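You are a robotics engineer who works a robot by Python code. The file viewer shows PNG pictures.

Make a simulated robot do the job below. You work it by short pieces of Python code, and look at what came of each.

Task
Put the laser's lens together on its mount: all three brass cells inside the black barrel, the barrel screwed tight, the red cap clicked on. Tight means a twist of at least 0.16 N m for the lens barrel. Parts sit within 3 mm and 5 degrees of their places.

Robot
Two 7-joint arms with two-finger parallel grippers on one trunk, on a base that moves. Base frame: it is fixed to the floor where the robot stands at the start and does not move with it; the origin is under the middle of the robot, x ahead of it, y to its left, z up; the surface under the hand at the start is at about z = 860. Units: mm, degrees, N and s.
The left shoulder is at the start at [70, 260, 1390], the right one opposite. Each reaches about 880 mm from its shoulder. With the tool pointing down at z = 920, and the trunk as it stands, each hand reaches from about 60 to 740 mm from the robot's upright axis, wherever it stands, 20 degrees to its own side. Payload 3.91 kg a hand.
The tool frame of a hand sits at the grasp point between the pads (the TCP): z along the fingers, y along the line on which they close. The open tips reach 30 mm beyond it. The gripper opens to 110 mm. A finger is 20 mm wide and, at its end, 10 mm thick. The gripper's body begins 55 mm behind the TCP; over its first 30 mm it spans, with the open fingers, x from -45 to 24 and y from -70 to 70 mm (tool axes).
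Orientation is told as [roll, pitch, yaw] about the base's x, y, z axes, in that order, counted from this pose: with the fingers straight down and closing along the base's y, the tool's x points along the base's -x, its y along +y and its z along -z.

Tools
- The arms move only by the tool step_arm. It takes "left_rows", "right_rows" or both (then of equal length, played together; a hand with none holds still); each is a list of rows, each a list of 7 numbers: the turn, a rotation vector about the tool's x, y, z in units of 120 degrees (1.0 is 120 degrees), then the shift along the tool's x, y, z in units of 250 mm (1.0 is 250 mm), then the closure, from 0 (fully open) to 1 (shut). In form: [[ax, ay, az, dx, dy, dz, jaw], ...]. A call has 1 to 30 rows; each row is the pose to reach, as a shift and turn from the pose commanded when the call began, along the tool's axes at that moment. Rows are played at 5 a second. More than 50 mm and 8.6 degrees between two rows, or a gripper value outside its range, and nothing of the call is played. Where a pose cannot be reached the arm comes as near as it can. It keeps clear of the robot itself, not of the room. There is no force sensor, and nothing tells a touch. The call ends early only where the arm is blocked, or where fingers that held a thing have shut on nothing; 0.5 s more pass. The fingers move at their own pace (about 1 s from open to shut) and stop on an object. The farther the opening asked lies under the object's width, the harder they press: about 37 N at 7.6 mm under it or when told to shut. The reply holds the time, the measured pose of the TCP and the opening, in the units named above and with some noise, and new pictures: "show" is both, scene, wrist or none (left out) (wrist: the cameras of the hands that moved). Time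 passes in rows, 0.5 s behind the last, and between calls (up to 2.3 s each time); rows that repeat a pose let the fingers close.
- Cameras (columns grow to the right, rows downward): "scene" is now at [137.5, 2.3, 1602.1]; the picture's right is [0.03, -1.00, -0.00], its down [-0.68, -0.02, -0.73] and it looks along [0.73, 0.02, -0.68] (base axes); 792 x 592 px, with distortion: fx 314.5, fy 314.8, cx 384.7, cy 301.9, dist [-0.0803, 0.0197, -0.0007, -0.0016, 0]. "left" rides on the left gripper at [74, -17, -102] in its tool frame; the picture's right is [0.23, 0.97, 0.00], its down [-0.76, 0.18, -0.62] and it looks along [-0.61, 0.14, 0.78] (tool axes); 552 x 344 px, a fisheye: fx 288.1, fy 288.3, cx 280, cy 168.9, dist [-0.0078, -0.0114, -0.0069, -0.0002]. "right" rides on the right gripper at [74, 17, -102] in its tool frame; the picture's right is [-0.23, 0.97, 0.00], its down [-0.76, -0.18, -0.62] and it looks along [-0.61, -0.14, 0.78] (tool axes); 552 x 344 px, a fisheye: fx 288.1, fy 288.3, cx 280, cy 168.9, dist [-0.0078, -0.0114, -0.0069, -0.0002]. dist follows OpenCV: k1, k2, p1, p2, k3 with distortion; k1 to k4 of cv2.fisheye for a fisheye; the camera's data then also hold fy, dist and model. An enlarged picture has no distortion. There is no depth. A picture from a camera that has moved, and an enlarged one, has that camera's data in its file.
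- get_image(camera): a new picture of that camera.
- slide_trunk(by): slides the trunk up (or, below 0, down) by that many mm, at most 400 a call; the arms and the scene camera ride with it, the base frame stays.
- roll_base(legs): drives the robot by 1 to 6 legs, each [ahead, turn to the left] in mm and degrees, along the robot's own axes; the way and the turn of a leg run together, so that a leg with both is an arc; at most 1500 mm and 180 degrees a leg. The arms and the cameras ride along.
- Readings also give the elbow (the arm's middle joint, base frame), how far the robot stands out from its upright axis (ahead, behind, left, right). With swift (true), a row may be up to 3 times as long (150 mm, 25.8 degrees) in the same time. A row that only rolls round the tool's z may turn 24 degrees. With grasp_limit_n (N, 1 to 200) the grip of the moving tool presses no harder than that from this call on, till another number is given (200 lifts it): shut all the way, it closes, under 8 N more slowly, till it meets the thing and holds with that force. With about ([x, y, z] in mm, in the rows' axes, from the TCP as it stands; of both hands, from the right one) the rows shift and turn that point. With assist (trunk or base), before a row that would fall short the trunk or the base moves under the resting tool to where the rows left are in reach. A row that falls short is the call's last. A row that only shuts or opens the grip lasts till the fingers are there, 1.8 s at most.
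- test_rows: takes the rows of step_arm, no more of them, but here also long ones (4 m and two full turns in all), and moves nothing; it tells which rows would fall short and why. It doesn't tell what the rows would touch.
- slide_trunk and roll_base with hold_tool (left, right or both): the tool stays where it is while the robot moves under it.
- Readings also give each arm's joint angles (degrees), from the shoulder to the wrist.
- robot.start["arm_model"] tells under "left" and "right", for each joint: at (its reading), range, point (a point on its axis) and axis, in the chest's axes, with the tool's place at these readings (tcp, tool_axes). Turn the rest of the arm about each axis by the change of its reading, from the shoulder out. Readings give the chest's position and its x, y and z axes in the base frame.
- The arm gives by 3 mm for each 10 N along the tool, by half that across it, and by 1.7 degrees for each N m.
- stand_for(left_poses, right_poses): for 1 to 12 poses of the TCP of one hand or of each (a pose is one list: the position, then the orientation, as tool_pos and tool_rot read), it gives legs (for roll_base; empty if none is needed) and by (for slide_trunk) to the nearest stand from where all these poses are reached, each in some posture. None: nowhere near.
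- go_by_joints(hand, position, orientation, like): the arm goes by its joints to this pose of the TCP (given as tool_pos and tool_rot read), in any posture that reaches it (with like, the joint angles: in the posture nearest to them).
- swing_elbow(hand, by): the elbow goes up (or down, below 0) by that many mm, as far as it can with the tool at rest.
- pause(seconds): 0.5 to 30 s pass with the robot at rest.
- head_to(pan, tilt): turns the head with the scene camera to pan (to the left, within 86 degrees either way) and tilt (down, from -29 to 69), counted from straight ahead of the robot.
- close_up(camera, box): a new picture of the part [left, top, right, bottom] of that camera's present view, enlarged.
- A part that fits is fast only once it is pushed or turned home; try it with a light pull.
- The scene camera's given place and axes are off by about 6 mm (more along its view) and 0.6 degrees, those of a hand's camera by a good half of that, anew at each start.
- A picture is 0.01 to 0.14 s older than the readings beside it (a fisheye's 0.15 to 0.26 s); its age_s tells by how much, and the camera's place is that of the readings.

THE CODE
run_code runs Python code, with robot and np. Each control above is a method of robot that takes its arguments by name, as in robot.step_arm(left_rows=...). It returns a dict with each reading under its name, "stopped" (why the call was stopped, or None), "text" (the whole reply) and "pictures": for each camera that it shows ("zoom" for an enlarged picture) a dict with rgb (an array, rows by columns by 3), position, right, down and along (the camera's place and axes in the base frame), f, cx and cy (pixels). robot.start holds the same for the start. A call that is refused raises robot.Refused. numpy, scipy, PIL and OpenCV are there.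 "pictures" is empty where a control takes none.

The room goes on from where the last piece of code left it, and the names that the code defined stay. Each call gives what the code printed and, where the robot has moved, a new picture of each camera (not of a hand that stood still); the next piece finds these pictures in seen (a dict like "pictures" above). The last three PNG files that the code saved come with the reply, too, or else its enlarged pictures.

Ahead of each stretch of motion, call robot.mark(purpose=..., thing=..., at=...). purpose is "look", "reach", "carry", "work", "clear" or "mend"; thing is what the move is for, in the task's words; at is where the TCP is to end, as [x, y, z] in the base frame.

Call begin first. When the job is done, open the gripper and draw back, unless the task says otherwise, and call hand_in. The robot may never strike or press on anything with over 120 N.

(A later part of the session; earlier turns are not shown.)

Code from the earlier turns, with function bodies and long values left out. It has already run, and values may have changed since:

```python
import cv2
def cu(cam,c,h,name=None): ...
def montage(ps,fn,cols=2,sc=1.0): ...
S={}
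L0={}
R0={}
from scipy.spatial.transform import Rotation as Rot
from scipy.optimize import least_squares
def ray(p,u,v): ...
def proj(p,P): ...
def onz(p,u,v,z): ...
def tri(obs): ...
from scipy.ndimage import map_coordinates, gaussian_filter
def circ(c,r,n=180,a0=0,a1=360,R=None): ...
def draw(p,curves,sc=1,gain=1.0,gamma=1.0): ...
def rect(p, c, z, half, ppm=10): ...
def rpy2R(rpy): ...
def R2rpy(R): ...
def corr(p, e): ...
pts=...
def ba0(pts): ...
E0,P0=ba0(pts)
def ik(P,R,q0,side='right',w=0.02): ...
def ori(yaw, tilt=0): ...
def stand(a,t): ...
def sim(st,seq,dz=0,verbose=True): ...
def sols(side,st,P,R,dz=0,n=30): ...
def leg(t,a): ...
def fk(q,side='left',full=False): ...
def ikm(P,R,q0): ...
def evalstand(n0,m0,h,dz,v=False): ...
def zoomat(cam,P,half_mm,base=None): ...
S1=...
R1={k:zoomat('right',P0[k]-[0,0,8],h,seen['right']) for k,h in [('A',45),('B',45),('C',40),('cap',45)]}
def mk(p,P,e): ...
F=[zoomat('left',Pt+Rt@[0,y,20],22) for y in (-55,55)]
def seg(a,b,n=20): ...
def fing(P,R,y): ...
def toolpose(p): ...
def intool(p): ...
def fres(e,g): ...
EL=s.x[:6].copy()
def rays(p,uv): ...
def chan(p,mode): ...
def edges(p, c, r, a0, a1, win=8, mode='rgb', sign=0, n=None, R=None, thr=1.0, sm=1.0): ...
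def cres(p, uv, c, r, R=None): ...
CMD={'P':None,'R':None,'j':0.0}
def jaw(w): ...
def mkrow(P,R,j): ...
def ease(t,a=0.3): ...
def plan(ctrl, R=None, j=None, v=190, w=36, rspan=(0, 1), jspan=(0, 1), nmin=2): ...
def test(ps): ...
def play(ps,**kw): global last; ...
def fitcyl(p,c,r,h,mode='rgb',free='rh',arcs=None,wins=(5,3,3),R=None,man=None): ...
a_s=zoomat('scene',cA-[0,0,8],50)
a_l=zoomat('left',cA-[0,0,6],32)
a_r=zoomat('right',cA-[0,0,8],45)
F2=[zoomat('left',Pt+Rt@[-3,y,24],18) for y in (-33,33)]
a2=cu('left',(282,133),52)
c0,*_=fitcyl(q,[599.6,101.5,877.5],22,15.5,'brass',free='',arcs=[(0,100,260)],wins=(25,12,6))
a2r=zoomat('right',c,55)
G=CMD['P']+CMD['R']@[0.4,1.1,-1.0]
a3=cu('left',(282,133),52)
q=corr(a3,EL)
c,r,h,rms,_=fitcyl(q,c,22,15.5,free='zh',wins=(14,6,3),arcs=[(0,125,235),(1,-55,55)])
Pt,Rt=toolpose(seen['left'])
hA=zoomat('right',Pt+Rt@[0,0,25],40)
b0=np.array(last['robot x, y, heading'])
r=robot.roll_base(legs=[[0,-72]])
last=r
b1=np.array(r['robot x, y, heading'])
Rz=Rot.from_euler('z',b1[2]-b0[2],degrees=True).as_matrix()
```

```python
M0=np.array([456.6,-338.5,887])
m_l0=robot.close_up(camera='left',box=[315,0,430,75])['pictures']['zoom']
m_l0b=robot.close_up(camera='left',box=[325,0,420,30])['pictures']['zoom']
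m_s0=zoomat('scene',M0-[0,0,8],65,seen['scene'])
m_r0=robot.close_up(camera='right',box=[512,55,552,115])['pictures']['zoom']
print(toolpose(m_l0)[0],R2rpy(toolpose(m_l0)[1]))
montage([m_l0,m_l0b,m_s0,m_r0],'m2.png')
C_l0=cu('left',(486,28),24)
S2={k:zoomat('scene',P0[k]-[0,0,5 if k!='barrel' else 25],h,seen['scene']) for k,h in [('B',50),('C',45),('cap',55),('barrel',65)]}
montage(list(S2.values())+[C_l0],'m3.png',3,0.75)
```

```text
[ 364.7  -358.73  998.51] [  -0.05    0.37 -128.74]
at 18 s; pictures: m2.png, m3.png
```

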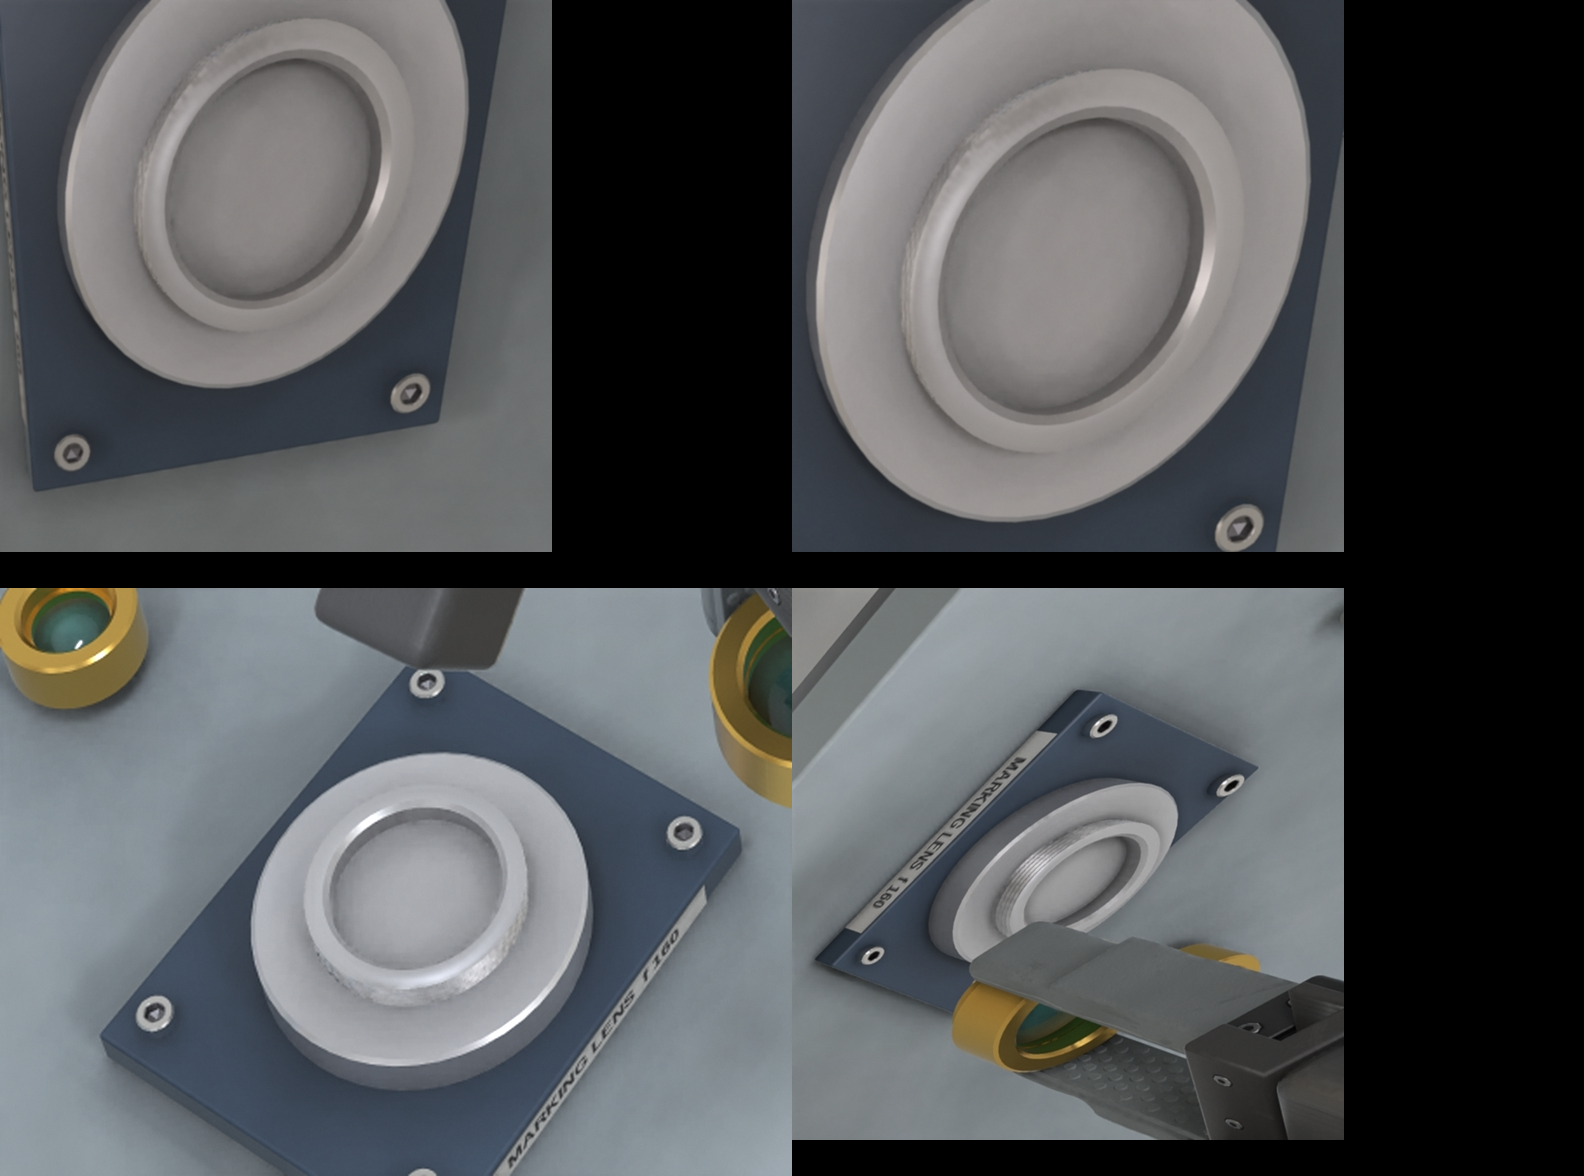

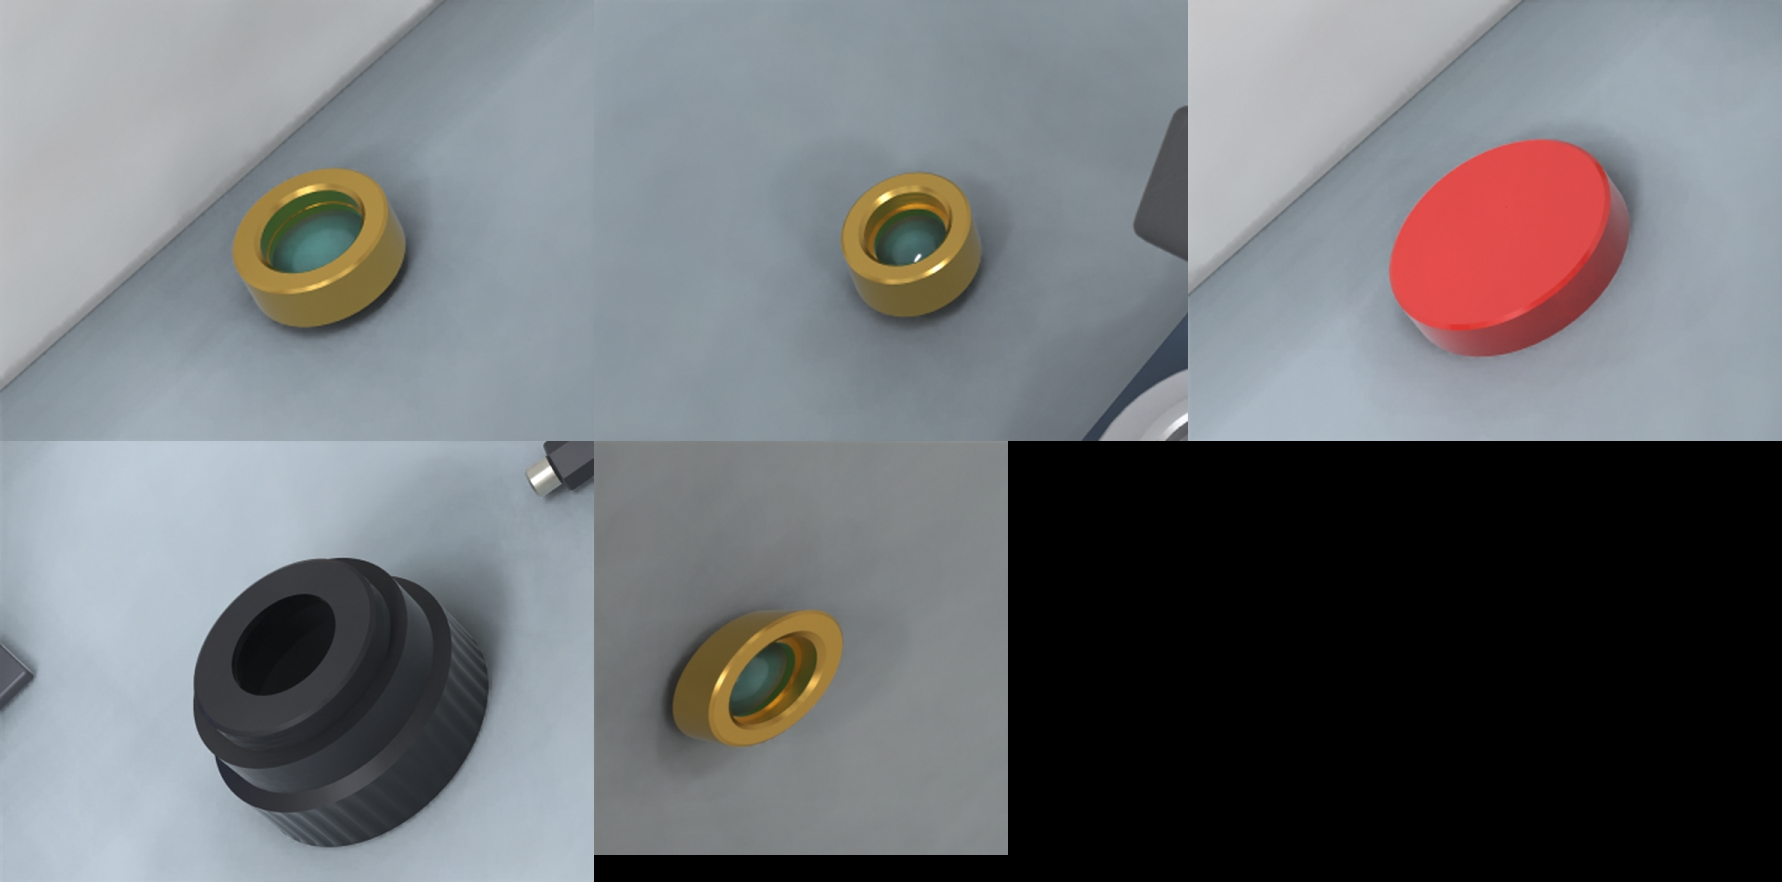

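```python
PAR={};PRI={}
def par(n,v,sig=None,mu=None):
    PAR[n]=np.atleast_1d(np.array(v,float))
    if sig is not None: PRI[n]=(np.atleast_1d(np.array(v if mu is None else mu,float)),np.atleast_1d(np.array(sig,float)))
par('es',np.r_[E0[0],0],[3.5,3.5,6,.35,.35,.35,.3],np.zeros(7));par('el',np.r_[EL,0],[2.2,2.2,3,.25,.25,.25,.3],np.zeros(7));par('er',np.r_[E0[2],0],[2.2,2.2,3,.25,.25,.25,.3],np.zeros(7))
par('g',[9.5,.5,29.7],[1,.15,.4])
par('A0',[673,119,879]);par('A1',[600.5,101.5,879]);par('B',[730,-367,879]);par('C',[562,-381,879]);par('cap',[742,-266,872]);par('capr',[24.5,13],[1,2]);par('hc',15.4,1)
par('M',[456,-338,886]);par('Ms',[18.5,4,23,0,36,-7,-17],[1,2,1,1,2,3,3]) # bore r, bore depth, ring r, ring dz, disc r, disc dz, plate dz
for k in ('s1','s2','s3','s4','hr','hb','hg','hk','tc','pc','pr','pg','pk','py'): par(k,P0[k]+[0,0,3])
def vkey(c,p): return 'v'+c+'%.1f_%.1f_%.1f'%tuple(p['position'])
def cam(c,p,X=None):
    X=X or PAR;k=vkey(c,p);e=X['e'+c]
    q=corr(p,e[:6]+(X[k] if k in X else 0));q['f']=p['f']*(1+e[6]/100)
    if 'fy' in p: q['fy']=p['fy']*(1+e[6]/100)
    return q
def addview(c,p):
    k=vkey(c,p)
    if k not in PAR: par(k,np.zeros(6),[.6,.6,.6,.05,.05,.05])
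    return k
OBS=[]
def addpt(n,c,p,u,v,s=1.2):
    k=addview(c,p);OBS.append((('pt',n,k),[n,'e'+c,k],lambda X:(proj(cam(c,p,X),X[n])[0]-[u,v])/s))
for n in ('s1','s2','s3','s4','hr','hb','hg','hk','tc','pc','pr','pg','pk','py'):
    for c,p,u,v in pts[n]: addpt(n,c,p,u,v,1.2 if n[0]=='s' else 2)
addpt('s3','l',m_l0,72,452.5);addpt('s2','l',m_l0,410,393);addpt('s1','s',m_s0,154,425);addpt('s2','s',m_s0,427,94);addpt('s3','s',m_s0,684,244.5)
addpt('s4','r',m_r0,312,138);addpt('s1','r',m_r0,439,198);addpt('s3','r',m_r0,81,368)
for n,u,v in [('s1',1283,724),('s2',1605,811),('s3',1688,1098),('s4',1336,996)]: addpt(n,'s',S1['mount'],u-1184+100,v-588)
FO2=[(F[0],499,313,1,-55),(F[0],499,572,-1,-55),(F[1],385,289,1,55),(F[1],258,535,-1,55),(F2[0],457,177,1,-33.5),(F2[1],474,197,1,33.5),(F2[1],340,508,-1,33.5)]
def tcam(p,X=None):
    X=X or PAR;e=X['el'];q=corr(intool(p),e[:6]);q['f']=p['f']*(1+e[6]/100);return q
OBS.append((('fing',),['el','g'],lambda X:np.concatenate([(proj(tcam(p,X),[sx*X['g'][0],y+np.sign(y)*X['g'][1],X['g'][2]])[0]-[u/1.5,v/1.5])/2.5 for p,u,v,sx,y in FO2])))
OBS.append((('z',),['A0','A1','B','C','s1','s2','s3','s4'],lambda X:np.array([(X['A0'][2]-X[k][2])/.15 for k in('A1','B','C')]+[(X['s1'][2]-X[k][2])/.1 for k in('s2','s3','s4')])))
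ez=np.array([0,0,1.])
def addcirc(tag,c,p,deps,fn,a0,a1,uv=None,win=4,mode='rgb',sign=0,sig=0.06,q=None):
    k=addview(c,p)
    if uv is None:
        cc,r=fn(PAR);uv=edges(q or cam(c,p),cc,r,a0,a1,win,mode,sign,n=max(int(abs(a1-a0)/6),3))
    t=('c',tag,k,a0);OBS[:]=[o for o in OBS if o[0]!=t]
    if len(uv)<2: return
    s=(sig+0.3*np.linalg.norm(fn(PAR)[0]-p['position'])/p['f'])*np.sqrt(len(uv)/5)
    OBS.append((t,deps+['e'+c,k],lambda X:cres(cam(c,p,X),uv,*fn(X))/s))
def solve(it=5,show=()):
    names=list(PAR);off=dict(zip(names,np.r_[0,np.cumsum([len(PAR[n]) for n in names])]));N=sum(len(PAR[n]) for n in names)
    for _ in range(it):
        H=np.eye(N)*1e-6;g=np.zeros(N);cost=0
        for n,(mu,s) in PRI.items():
            i=off[n]+np.arange(len(mu));H[i,i]+=1/s**2;g[i]+=(PAR[n]-mu)/s**2;cost+=(((PAR[n]-mu)/s)**2).sum()
        for t,deps,f in OBS:
            r=f(PAR);J=[];idx=[]
            for n in deps:
                for i in range(len(PAR[n])):
                    PAR[n][i]+=1e-3;J.append((f(PAR)-r)/1e-3);PAR[n][i]-=1e-3;idx.append(off[n]+i)
            J=np.array(J).T;w=1/np.sqrt(1+(r/(0.7 if t[0]=='c' else 2))**2);H[np.ix_(idx,idx)]+=J.T@(J*w[:,None]);g[idx]+=J.T@(r*w);cost+=(r*r*w).sum()
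        d=-np.linalg.solve(H,g)
        for n in names: PAR[n]+=d[off[n]:off[n]+len(PAR[n])]
    sd=np.sqrt(np.diag(np.linalg.inv(H)));print('cost',round(cost,1))
    for n in show: print(n,PAR[n],'+-',sd[off[n]:off[n]+len(PAR[n])])
CR={'A':22,'B':19,'C':16}
def addcell(n,c,p,arcs=None,c0=None):
    q=cam(c,p);iscap=n.startswith('cap');r=24.5 if iscap else CR[n[0]];h=13 if iscap else 15.4
    c0,*_=fitcyl(q,PAR[n] if c0 is None else c0,r,h,'red' if iscap else 'brass',free='',arcs=[(0,100,260),(1,-40,40)] if arcs is None else arcs,wins=(22,10,5))
    c1,r1,h1,rms,Es=fitcyl(q,c0,r,h,wins=(5,3),arcs=arcs)
    if abs(r1-r)>.6 or abs(h1-h)>1.5: print('skip',n,c,c1,r1,h1,rms);return
    for k,uv in Es:
        addcirc(n+str(k),c,p,[n,'capr' if iscap else 'hc'],(lambda X,k=k:(X[n]-ez*k*X['capr'][1],X['capr'][0])) if iscap else (lambda X,k=k:(X[n]-ez*k*X['hc'][0],r)),k,0,uv=uv)
for c,D in [('s',S),('s',S1),('s',S2),('l',L0),('r',R0),('r',R1)]:
    for k in ('A','B','C','cap'):
        if k in D and not (D is R0 and k=='A') and not(D is L0 and k=='B'): addcell('A0' if k=='A' else k,c,D[k])
for c,p in [('s',a_s),('l',a_l),('r',a_r),('l',a2)]: addcell('A1',c,p)
addcell('C','l',C_l0)
solve(show=['es','el','er','g','A0','A1','B','C','cap','capr','hc','s1','s2','s3','s4','tc','hr','pc','pr'])
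print(np.mean([PAR[k] for k in('s1','s2','s3','s4')],0))
for n in PAR:
    if n[0]=='v': print(n,PAR[n])
```

```text
cost 96.5
es [-2.68 -6.69 -4.63  0.06  0.05  0.1   0.02] +- [0.67 1.   1.15 0.06 0.06 0.06 0.11]
el [ 0.83 -1.04 -1.52  0.41 -0.09 -0.21 -0.03] +- [0.29 0.42 0.67 0.12 0.1  0.06 0.21]
er [-0.33  3.47 -3.79  0.08  0.12 -0.19 -0.12] +- [0.87 0.94 1.18 0.09 0.08 0.06 0.23]
g [ 9.56  0.51 29.9 ] +- [0.1  0.13 0.39]
A0 [668.85 118.67 879.38] +- [0.62 0.53 0.69]
A1 [599.22 101.67 879.34] +- [0.42 0.42 0.69]
B [ 730.08 -368.19  879.35] +- [0.67 0.71 0.71]
C [ 562.02 -383.45  879.46] +- [0.56 0.61 0.7 ]
cap [ 742.84 -266.35  871.36] +- [0.67 0.65 0.78]
capr [24.49 12.8 ] +- [0.08 0.25]
hc [15.25] +- [0.1]
s1 [ 502.09 -304.28  871.6 ] +- [0.54 0.56 0.81]
s2 [ 477.65 -393.05  871.6 ] +- [0.56 0.63 0.81]
s3 [ 407.99 -373.9   871.6 ] +- [0.51 0.58 0.81]
s4 [ 432.34 -285.1   871.61] +- [0.49 0.53 0.81]
tc [ 695.06 -686.76  854.31] +- [4.26 4.34 5.23]
hr [535.32  32.57 866.82] +- [1.01 0.94 1.65]
pc [ 867.85  -47.38 1289.21] +- [2.75 1.17 1.32]
pr [ 944.78  244.51 1052.28] +- [5.19 3.31 3.22]
[ 455.02 -339.08  871.6 ]
vs137.5_2.3_1602.1 [ 0.13 -0.09  0.04  0.    0.   -0.01]
vr286.0_-366.8_1316.2 [-0.33 -0.05  0.18  0.   -0.03 -0.02]
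vl397.1_-290.7_1101.0 [ 0.6   0.07  0.62 -0.01 -0.    0.01]
vs211.4_-5.9_1601.0 [ 0.07  0.21 -0.25 -0.04  0.    0.01]
vr-109.8_-241.9_1316.8 [-0.17 -1.02 -0.18  0.05  0.   -0.08]
vs312.6_124.8_1602.2 [-0.09 -0.12 -0.1   0.01  0.01 -0.  ]
vl504.9_52.8_1299.2 [ 0.22 -0.55 -0.19  0.03  0.02 -0.02]
vr449.2_-250.3_1316.0 [-0.13  0.61  0.08 -0.03 -0.01  0.04]
vs313.2_124.5_1601.7 [-0.19 -0.19  0.27  0.03 -0.02  0.01]
vl616.8_171.2_1051.9 [-0.31  0.46 -0.15 -0.01 -0.01 -0.01]
vr449.7_-250.5_1315.8 [ 0.61  0.72 -0.24 -0.03  0.04  0.05]
vl543.3_150.5_997.2 [-0.78 -0.51 -0.13  0.01 -0.01 -0.  ]
at 18 s; pictures: none, as the robot has not moved
```

```python
PAR['M'][:]=[455,-339.1,887]
MC={'bore':lambda X:(X['M'],X['Ms'][0]),'floor':lambda X:(X['M']-ez*X['Ms'][1],X['Ms'][0]),'ring':lambda X:(X['M']+ez*X['Ms'][3],X['Ms'][2]),'disc':lambda X:(X['M']+ez*X['Ms'][5],X['Ms'][4]),'discb':lambda X:(X['M']+ez*X['Ms'][6],X['Ms'][4])}
man={'bore':[(415,808),(330,890),(500,890),(415,969)],'floor':[(415,821),(360,842)],'ring':[(415,785),(305,900),(527,885)],'disc':[(440,753),(252,925),(560,808),(305,812)],'discb':[(410,1089),(560,1015)]}
for k,m in man.items(): addcirc(k,'s',m_s0,['M','Ms'],MC[k],-1,0,uv=np.array(m,float)-[0,588])
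man={'bore':[(298,58),(165,205),(250,300),(381,155)],'disc':[(225,388),(468,105),(400,290),(90,300)],'ring':[(250,332),(413,140)]}
for k,m in man.items(): addcirc(k,'l',m_l0,['M','Ms'],MC[k],-1,0,uv=np.array(m,float))
solve(3,show=['M','Ms'])
OBS[:]=[o for o in OBS if not(o[0][0]=='c' and o[0][3]==-1)]
def addmount(c,p,arcs=None,win=3,q=None):
    for k,a0,a1 in arcs or [('bore',-180,180),('floor',140,220),('ring',110,250),('disc',105,255),('discb',-50,50)]:
        addcirc(k,c,p,['M','Ms'],MC[k],a0,a1,win=win,q=q)
for c,p in [('s',m_s0),('l',m_l0b),('s',S['mount']),('r',R0['mount']),('s',S1['mount'])]: addmount(c,p)
solve(3,show=['M','Ms','el','s1'])
def mcur(): return [circ(*MC[k](PAR),50) for k in MC]
montage([draw(cam(c,p),mcur(),1.3) for c,p in [('s',m_s0),('l',m_l0b)]],'m2.png')
# barrel profile from hand-picked outline points of the first scene zoom
q=cam('s',S['barrel'])
bt=tri([(q,412,197),(cam('l',L0['barrel']),262,343),(cam('s',S1['barrel']),931-592+100,847-588),(cam('s',S2['barrel']),283.5/.75,645/.75-588)]);print(bt)
b=bt[0]
def prof(q,b,m):
    s=least_squares(lambda x:cres(q,np.array(m,float),np.r_[b[:2],x[1]],x[0]),[22,900]);return s.x
BP={'hole':[(355,195),(470,199),(412,150),(412,244)],'necktop':[(316,190),(513,205),(405,118),(415,285)],'shoulder':[(284,218),(527,243),(410,329),(305,170)],'tubeb':[(277,272),(405,381),(300,335),(500,343)],'griptop':[(258,275),(529,300),(400,402)],'gripb':[(246,350),(385,475),(290,440),(480,442)]}
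BPv={k:prof(q,b,m) for k,m in BP.items()};print(BPv)
montage([draw(cam('s',p),[circ(np.r_[b[:2],z],r,50) for r,z in BPv.values()],1.2,1.6,.7) for p in (S['barrel'],S2['barrel'])],'m3.png')
```

```text
cost 137.9
M [ 454.93 -339.15  886.46] +- [0.52 0.58 1.09]
Ms [ 18.49   3.59  23.66   0.62  35.66  -6.55 -18.77] +- [0.08 0.41 0.09 0.3  0.16 0.43 0.49]
cost 223.2
M [ 454.98 -339.17  886.2 ] +- [0.47 0.52 0.74]
Ms [ 18.58   4.64  23.59   0.88  35.96  -7.18 -18.16] +- [0.04 0.12 0.12 0.27 0.1  0.2  0.23]
el [ 0.86 -1.05 -1.6   0.41 -0.11 -0.2   0.03] +- [0.23 0.4  0.65 0.12 0.08 0.06 0.2 ]
s1 [ 502.01 -304.36  871.6 ] +- [0.51 0.54 0.79]
(array([ 654.43, -133.81,  918.73]), [0.21, 0.09, 0.14, 0.3])
{'hole': array([ 11.87, 919.13]), 'necktop': array([ 20.55, 918.07]), 'shoulder': array([ 24.81, 907.55]), 'tubeb': array([ 24.89, 889.13]), 'griptop': array([ 28.45, 887.26]), 'gripb': array([ 28.06, 859.39])}
at 18 s; pictures: m3.png
```

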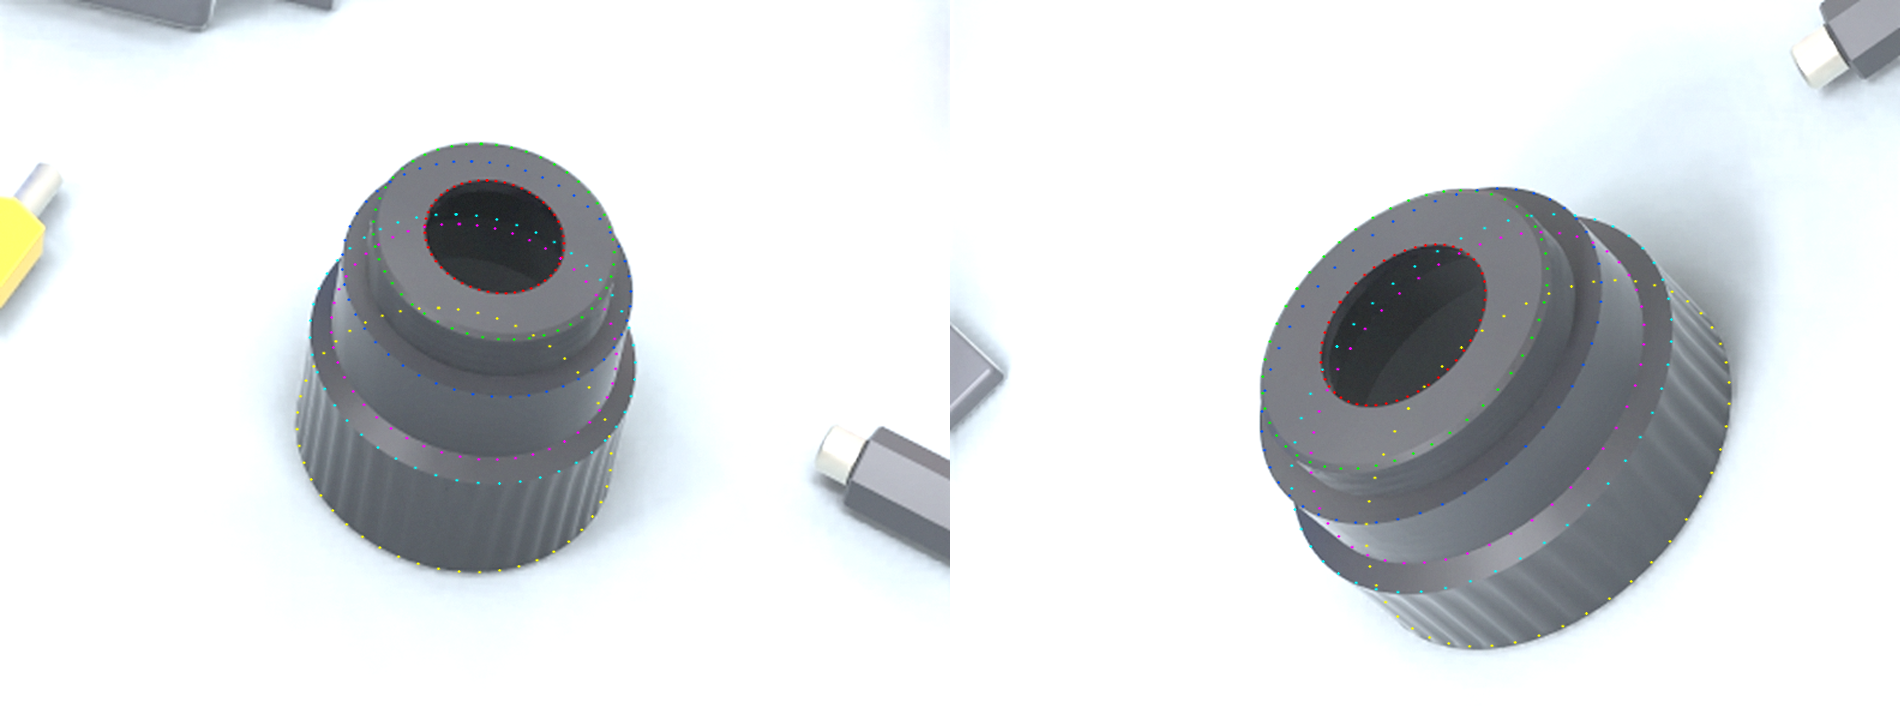

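View /workdir/runs/start0/m2.png

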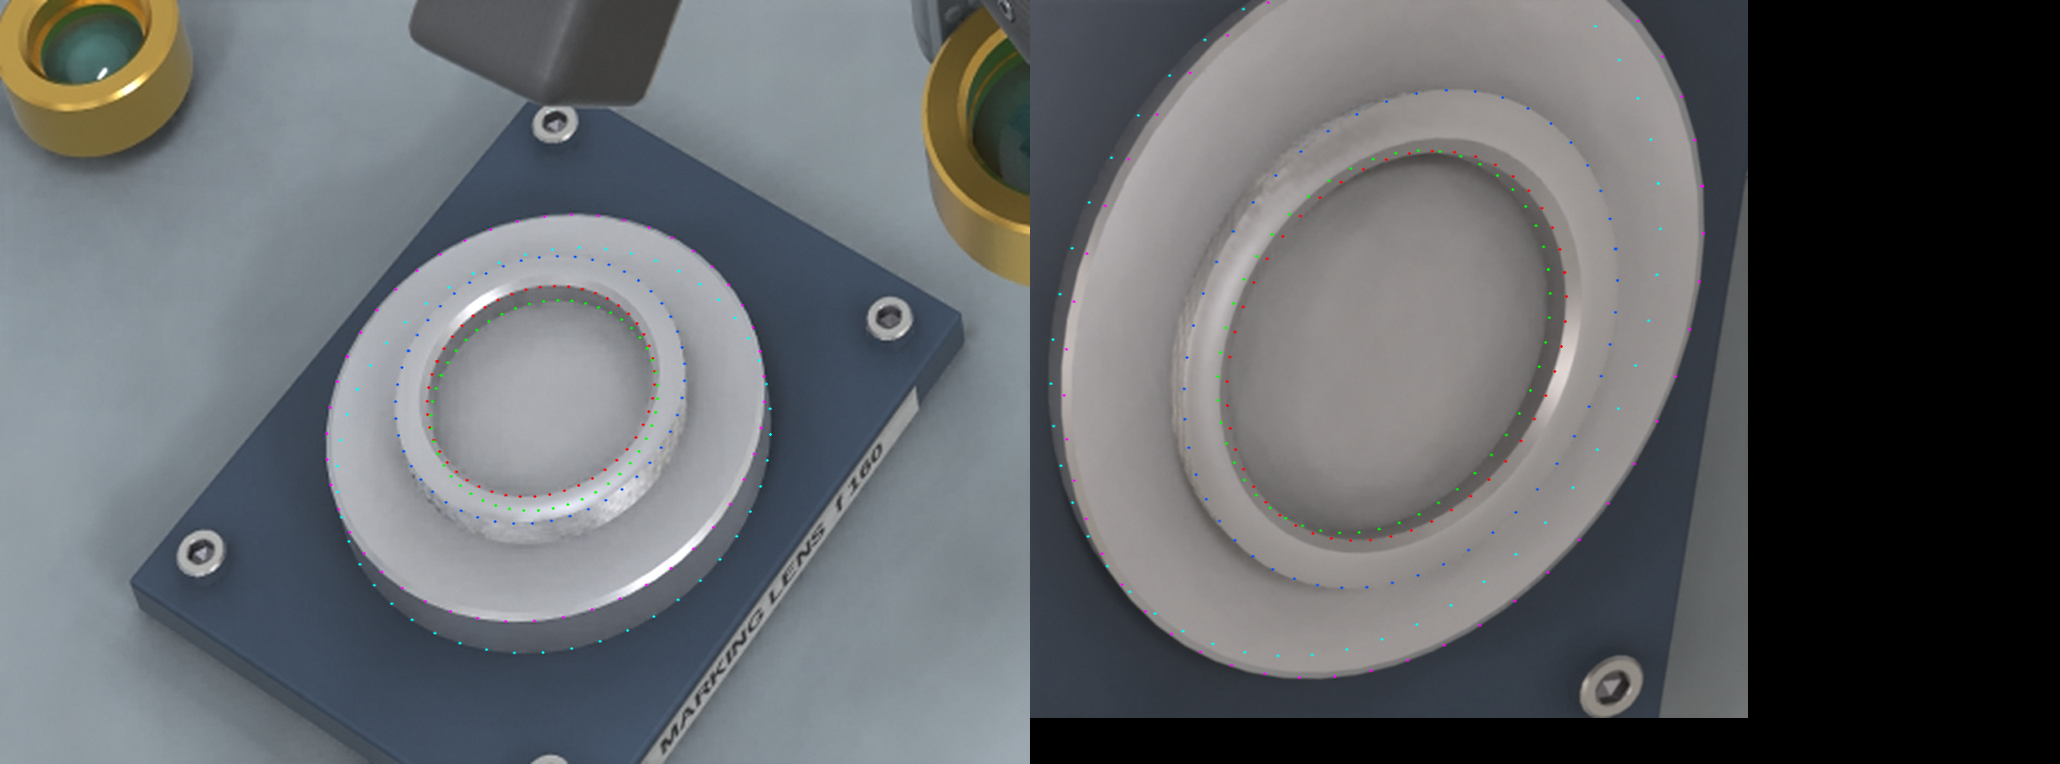

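```python
def held(r,h=15.25,c0=(0,0,16),R=None,box=((280,133),54),arcs=None,wins=(14,6,3),show=None,free='zh'):
    p=cu('left',*box);q=tcam(p);R=np.diag([-1.,1,-1]) if R is None else R
    c,r,h,rms,Es=fitcyl(q,c0,r,h,free=free,wins=wins,arcs=arcs or [(0,122,238),(1,-58,58)],R=R)
    print('held',c,'r %.2f h %.2f rms %.3f'%(r,h,rms));return c,p,draw(q,[circ(c,r,60,R=R),circ(c-R[:,2]*h,r,60,R=R)],1.5)
hc_,hp,him=held(22)
Pt,Rt=toolpose(hp)
CMD['P']=Pt.copy();CMD['R']=ori(-128.75)
Rg=ori(-100);T=np.r_[PAR['M'][:2],902.75+11]-Rg@hc_;print(T)
ps=plan([T+[0,0,55],T],Rg,v=130,rspan=(0,.9));t=test(ps);print(t)
if 'short' not in t:
    robot.mark(purpose='carry',thing='large brass cell',at=[455,-339,919]);play(ps)
```

```text
held [ 0.32  0.04 16.36] r 22.00 h 15.42 rms 0.032
[ 454.89 -339.48  930.11]
every row is in reach
rows 7 stopped None cmd [ 454.89 -339.48  930.11] [   0.    0. -100.] 
 meas [454.8, -340.5, 929.3] [-0.1, 0.3, -100.2] w 43.9 q [81.7, 15.3, -118.6, 83.3, -58.8, -4.2, 134.4] elbow [605.2, -211.7, 1320.6] chest [175.5, 126.6, 1388.4] t 19.9
at 20 s; pictures: scene, left, 109_zoom.png
```

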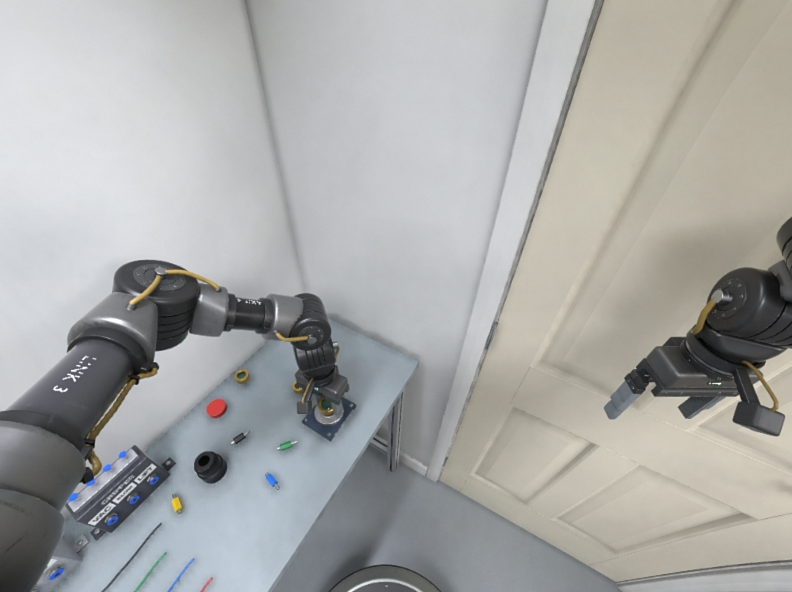

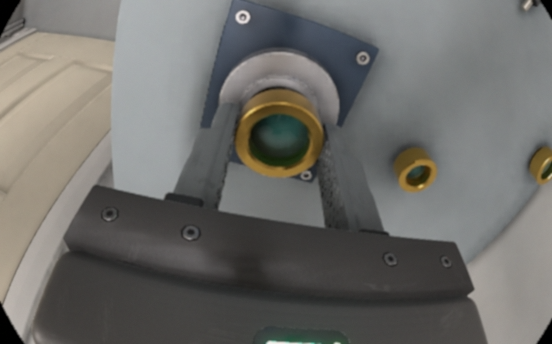

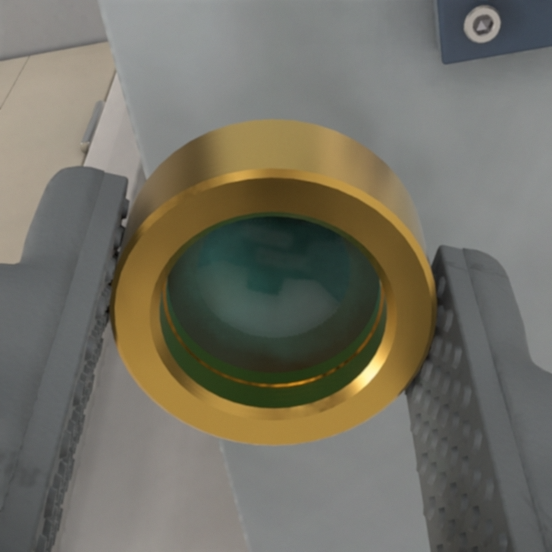

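```python
def screwfit(p,c,n,P=None):
    # centre of a screw head: the far half of its rim against the dark plate, plus the socket
    q=cam(c,p);P=PAR[n] if P is None else P;ppm=20;half=8
    im=rect(q,P,P[2],half,ppm).astype(float);g=im[...,0]
    m=(gaussian_filter(g,2)>(np.percentile(g,15)+np.percentile(g,93))/2).astype(np.uint8)
    cs,hi=cv2.findContours(m,cv2.RETR_CCOMP,cv2.CHAIN_APPROX_NONE)
    holes=[cv2.convexHull(k) for k,h in zip(cs,hi[0]) if h[3]>=0]
    if not holes: return None,im.astype(np.uint8)
    k=max(holes,key=cv2.contourArea);M=cv2.moments(k);u,v=M['m10']/M['m00'],M['m01']/M['m00'];N=2*half*ppm
    X=np.array([P[0]-(v-N/2+.5)/ppm,P[1]-(u-N/2+.5)/ppm,P[2]]);out=im.astype(np.uint8).copy();cv2.drawContours(out,[k],0,(255,0,0),1)
    print(n,'off',X-P,'area %.1f'%(M['m00']/ppm**2))
    return proj(q,X)[0],out
base=seen['left'];ims=[]
for n in ('s1','s2','s4'):
    p=zoomat('left',PAR[n],14,cam('l',base));uv,im=screwfit(p,'l',n);ims.append(im)
    if uv is not None and n!='s2': addpt(n,'l',p,*uv,1.0)
m_l1=cu('left',(280,112),72)
addmount('l',m_l1,[('discb',-45,45),('disc',-60,60)],win=5)
C_l1=zoomat('left',PAR['C']-[0,0,7],28,cam('l',base));addcell('C','l',C_l1)
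solve(3,show=['el','M','Ms','C',vkey('l',m_l1)])
hc_,hp,him=held(22)
def truetool(p):
    # tool pose in the fitted frame, from the fitted camera of this view
    q=cam('l',p);t=tcam(p);Mq=np.stack([q['right'],q['down'],q['along']],1);Mt=np.stack([t['right'],t['down'],t['along']],1)
    u,_,v=np.linalg.svd(Mq@Mt.T);R=u@v;return q['position']-R@t['position'],R
Pt,Rt=truetool(hp);print(Pt,R2rpy(Rt),'cell-mount',Pt+Rt@hc_-PAR['M'])
m_s1=zoomat('scene',PAR['M']+[0,0,12],42,seen['scene']);m_r1=zoomat('right',PAR['M']+[0,0,12],42)
cc=Pt+Rt@hc_;cv_=mcur()+[circ(cc,22,50),circ(cc-[0,0,15.3],22,50)]
montage(ims,'m1.png',3)
montage([draw(cam('l',m_l1),cv_,1.5,1.3),draw(cam('s',m_s1),cv_,1.3)[:,100:-100],draw(cam('r',m_r1),[],1.5,1.3)],'m2.png',2)
```

```text
s1 off [ 0.33 -0.42  0.  ] area 15.6
s2 off [ 0.2  -1.05  0.  ] area 15.4
s4 off [ 0.16 -0.31  0.  ] area 16.0
cost 229.4
el [ 0.9  -0.98 -1.54  0.44 -0.12 -0.22  0.04] +- [0.22 0.38 0.64 0.1  0.07 0.05 0.19]
M [ 454.97 -339.31  886.23] +- [0.38 0.45 0.71]
Ms [ 18.59   4.66  23.61   0.86  36.01  -7.26 -18.09] +- [0.04 0.12 0.12 0.27 0.07 0.16 0.18]
C [ 561.94 -383.67  879.47] +- [0.44 0.52 0.68]
vl451.2_-265.5_1032.9 [-0.05 -0.34  0.31  0.01  0.   -0.02] +- [0.38 0.36 0.36 0.05 0.05 0.04]
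held [ 0.41  0.03 16.12] r 22.00 h 15.46 rms 0.032
[ 455.22 -340.38  929.75] [  -0.07    0.53 -100.2 ] cell-mount [ 0.36 -0.53 27.4 ]
at 20 s; pictures: m1.png, m2.png
```

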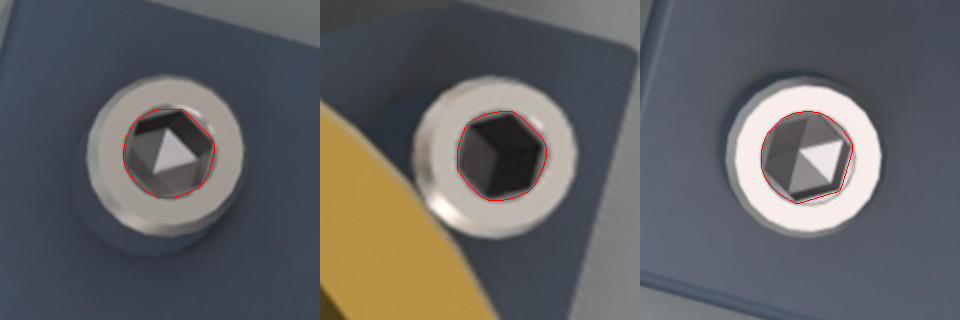

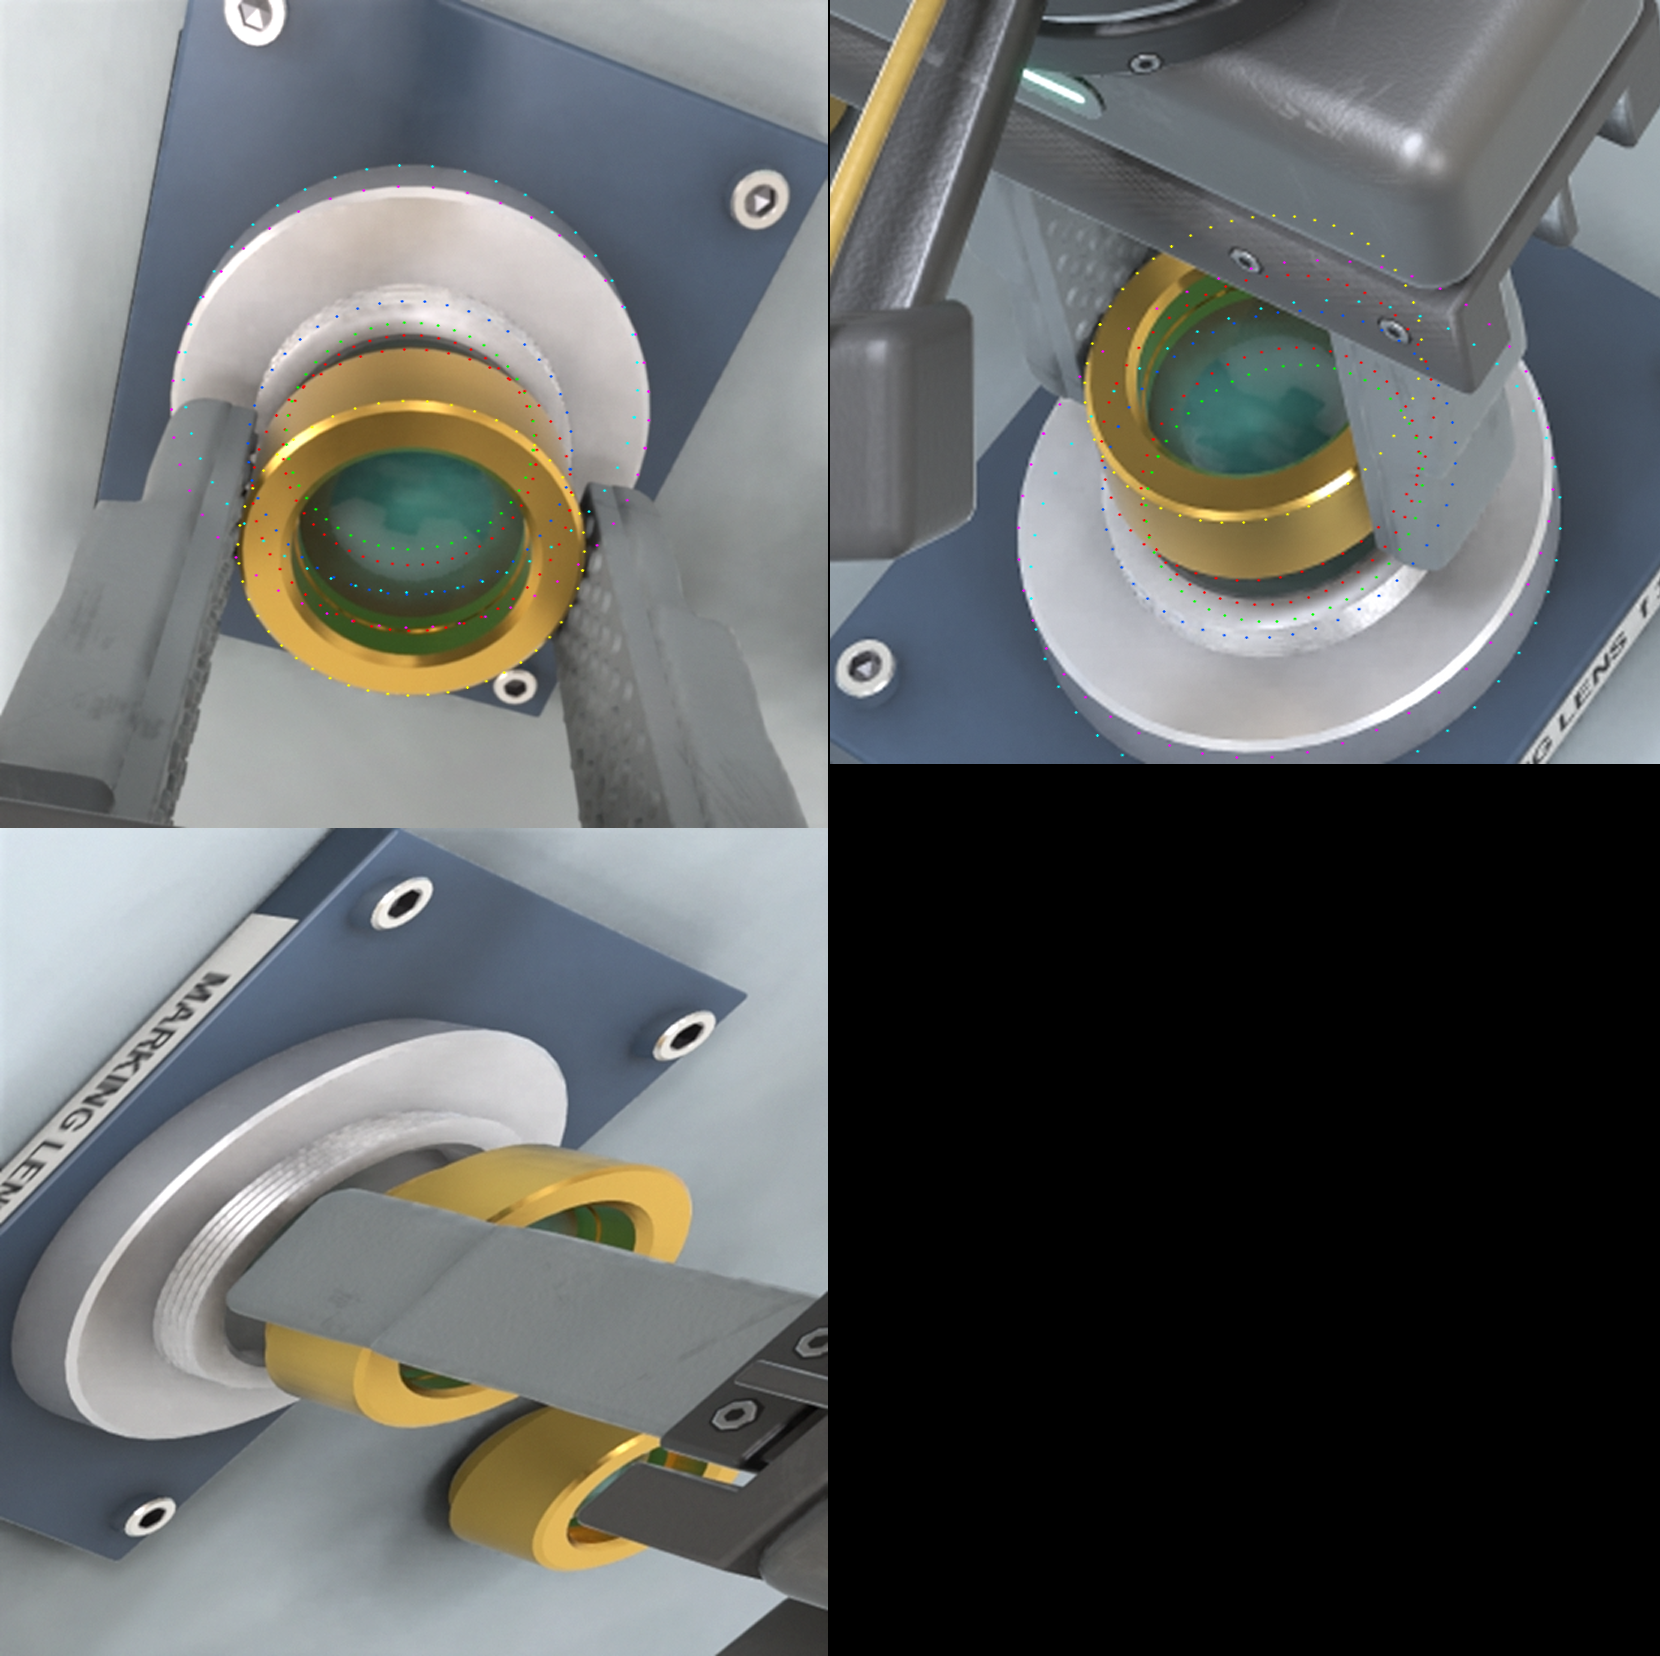

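```python
G=CMD['P']+[-0.36,0.53,0];R=CMD['R']
play([(G-[0,0,d],R,1.0) for d in (3,6.5,9.5,11.6)])
def check(r,n=('s1','s4'),c0=(0,0,16),R=None,h=15.25,box=((280,133),54),arcs=None,marcs=None,free='zh'):
    base=robot.get_image(camera='left')['pictures']['left']
    for k in n:
        p=zoomat('left',PAR[k],14,cam('l',base));uv,im=screwfit(p,'l',k)
        if uv is not None: addpt(k,'l',p,*uv,1.0)
    m=zoomat('left',PAR['M']+[0,0,5],46,cam('l',base))
    addmount('l',m,marcs or [('discb',-45,45),('disc',-55,55)],win=5);solve(2,show=[vkey('l',m)])
    hc_,hp,him=held(r,h,c0,R,box,arcs,free=free);Pt,Rt=truetool(hp);cc=Pt+Rt@hc_;print('tool',Pt,R2rpy(Rt),'part-mount',cc-PAR['M'])
    return cc,m,him,hc_
cc,m,him,hc_=check(22)
m_r1=zoomat('right',PAR['M']+[0,0,8],36)
montage([draw(cam('l',m),mcur(),1.5,1.2),draw(m_r1,[],1.5,1.3)],'m2.png',2)
```

```text
rows 4 stopped None cmd [ 454.53 -338.95  918.51] [   0.    0. -100.] 
 meas [453.3, -339.7, 919.9] [0.0, 0.3, -100.2] w 43.9 q [80.6, 15.0, -118.8, 82.1, -58.2, -4.6, 133.7] elbow [602.2, -212.8, 1314.6] chest [175.6, 126.5, 1388.4] t 20.8
s1 off [0.71 0.88 0.  ] area 15.5
s4 off [0.82 0.87 0.  ] area 15.9
cost 282.2
vl451.2_-263.9_1023.8 [-0.46  0.38  0.31 -0.01 -0.   -0.02] +- [0.33 0.33 0.37 0.05 0.05 0.05]
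held [ 0.13  0.1  16.38] r 22.00 h 16.08 rms 0.038
tool [ 454.89 -339.42  921.13] [  -0.02    0.51 -100.22] part-mount [-0.03 -0.07 18.44]
at 21 s; pictures: scene, left, m2.png
```

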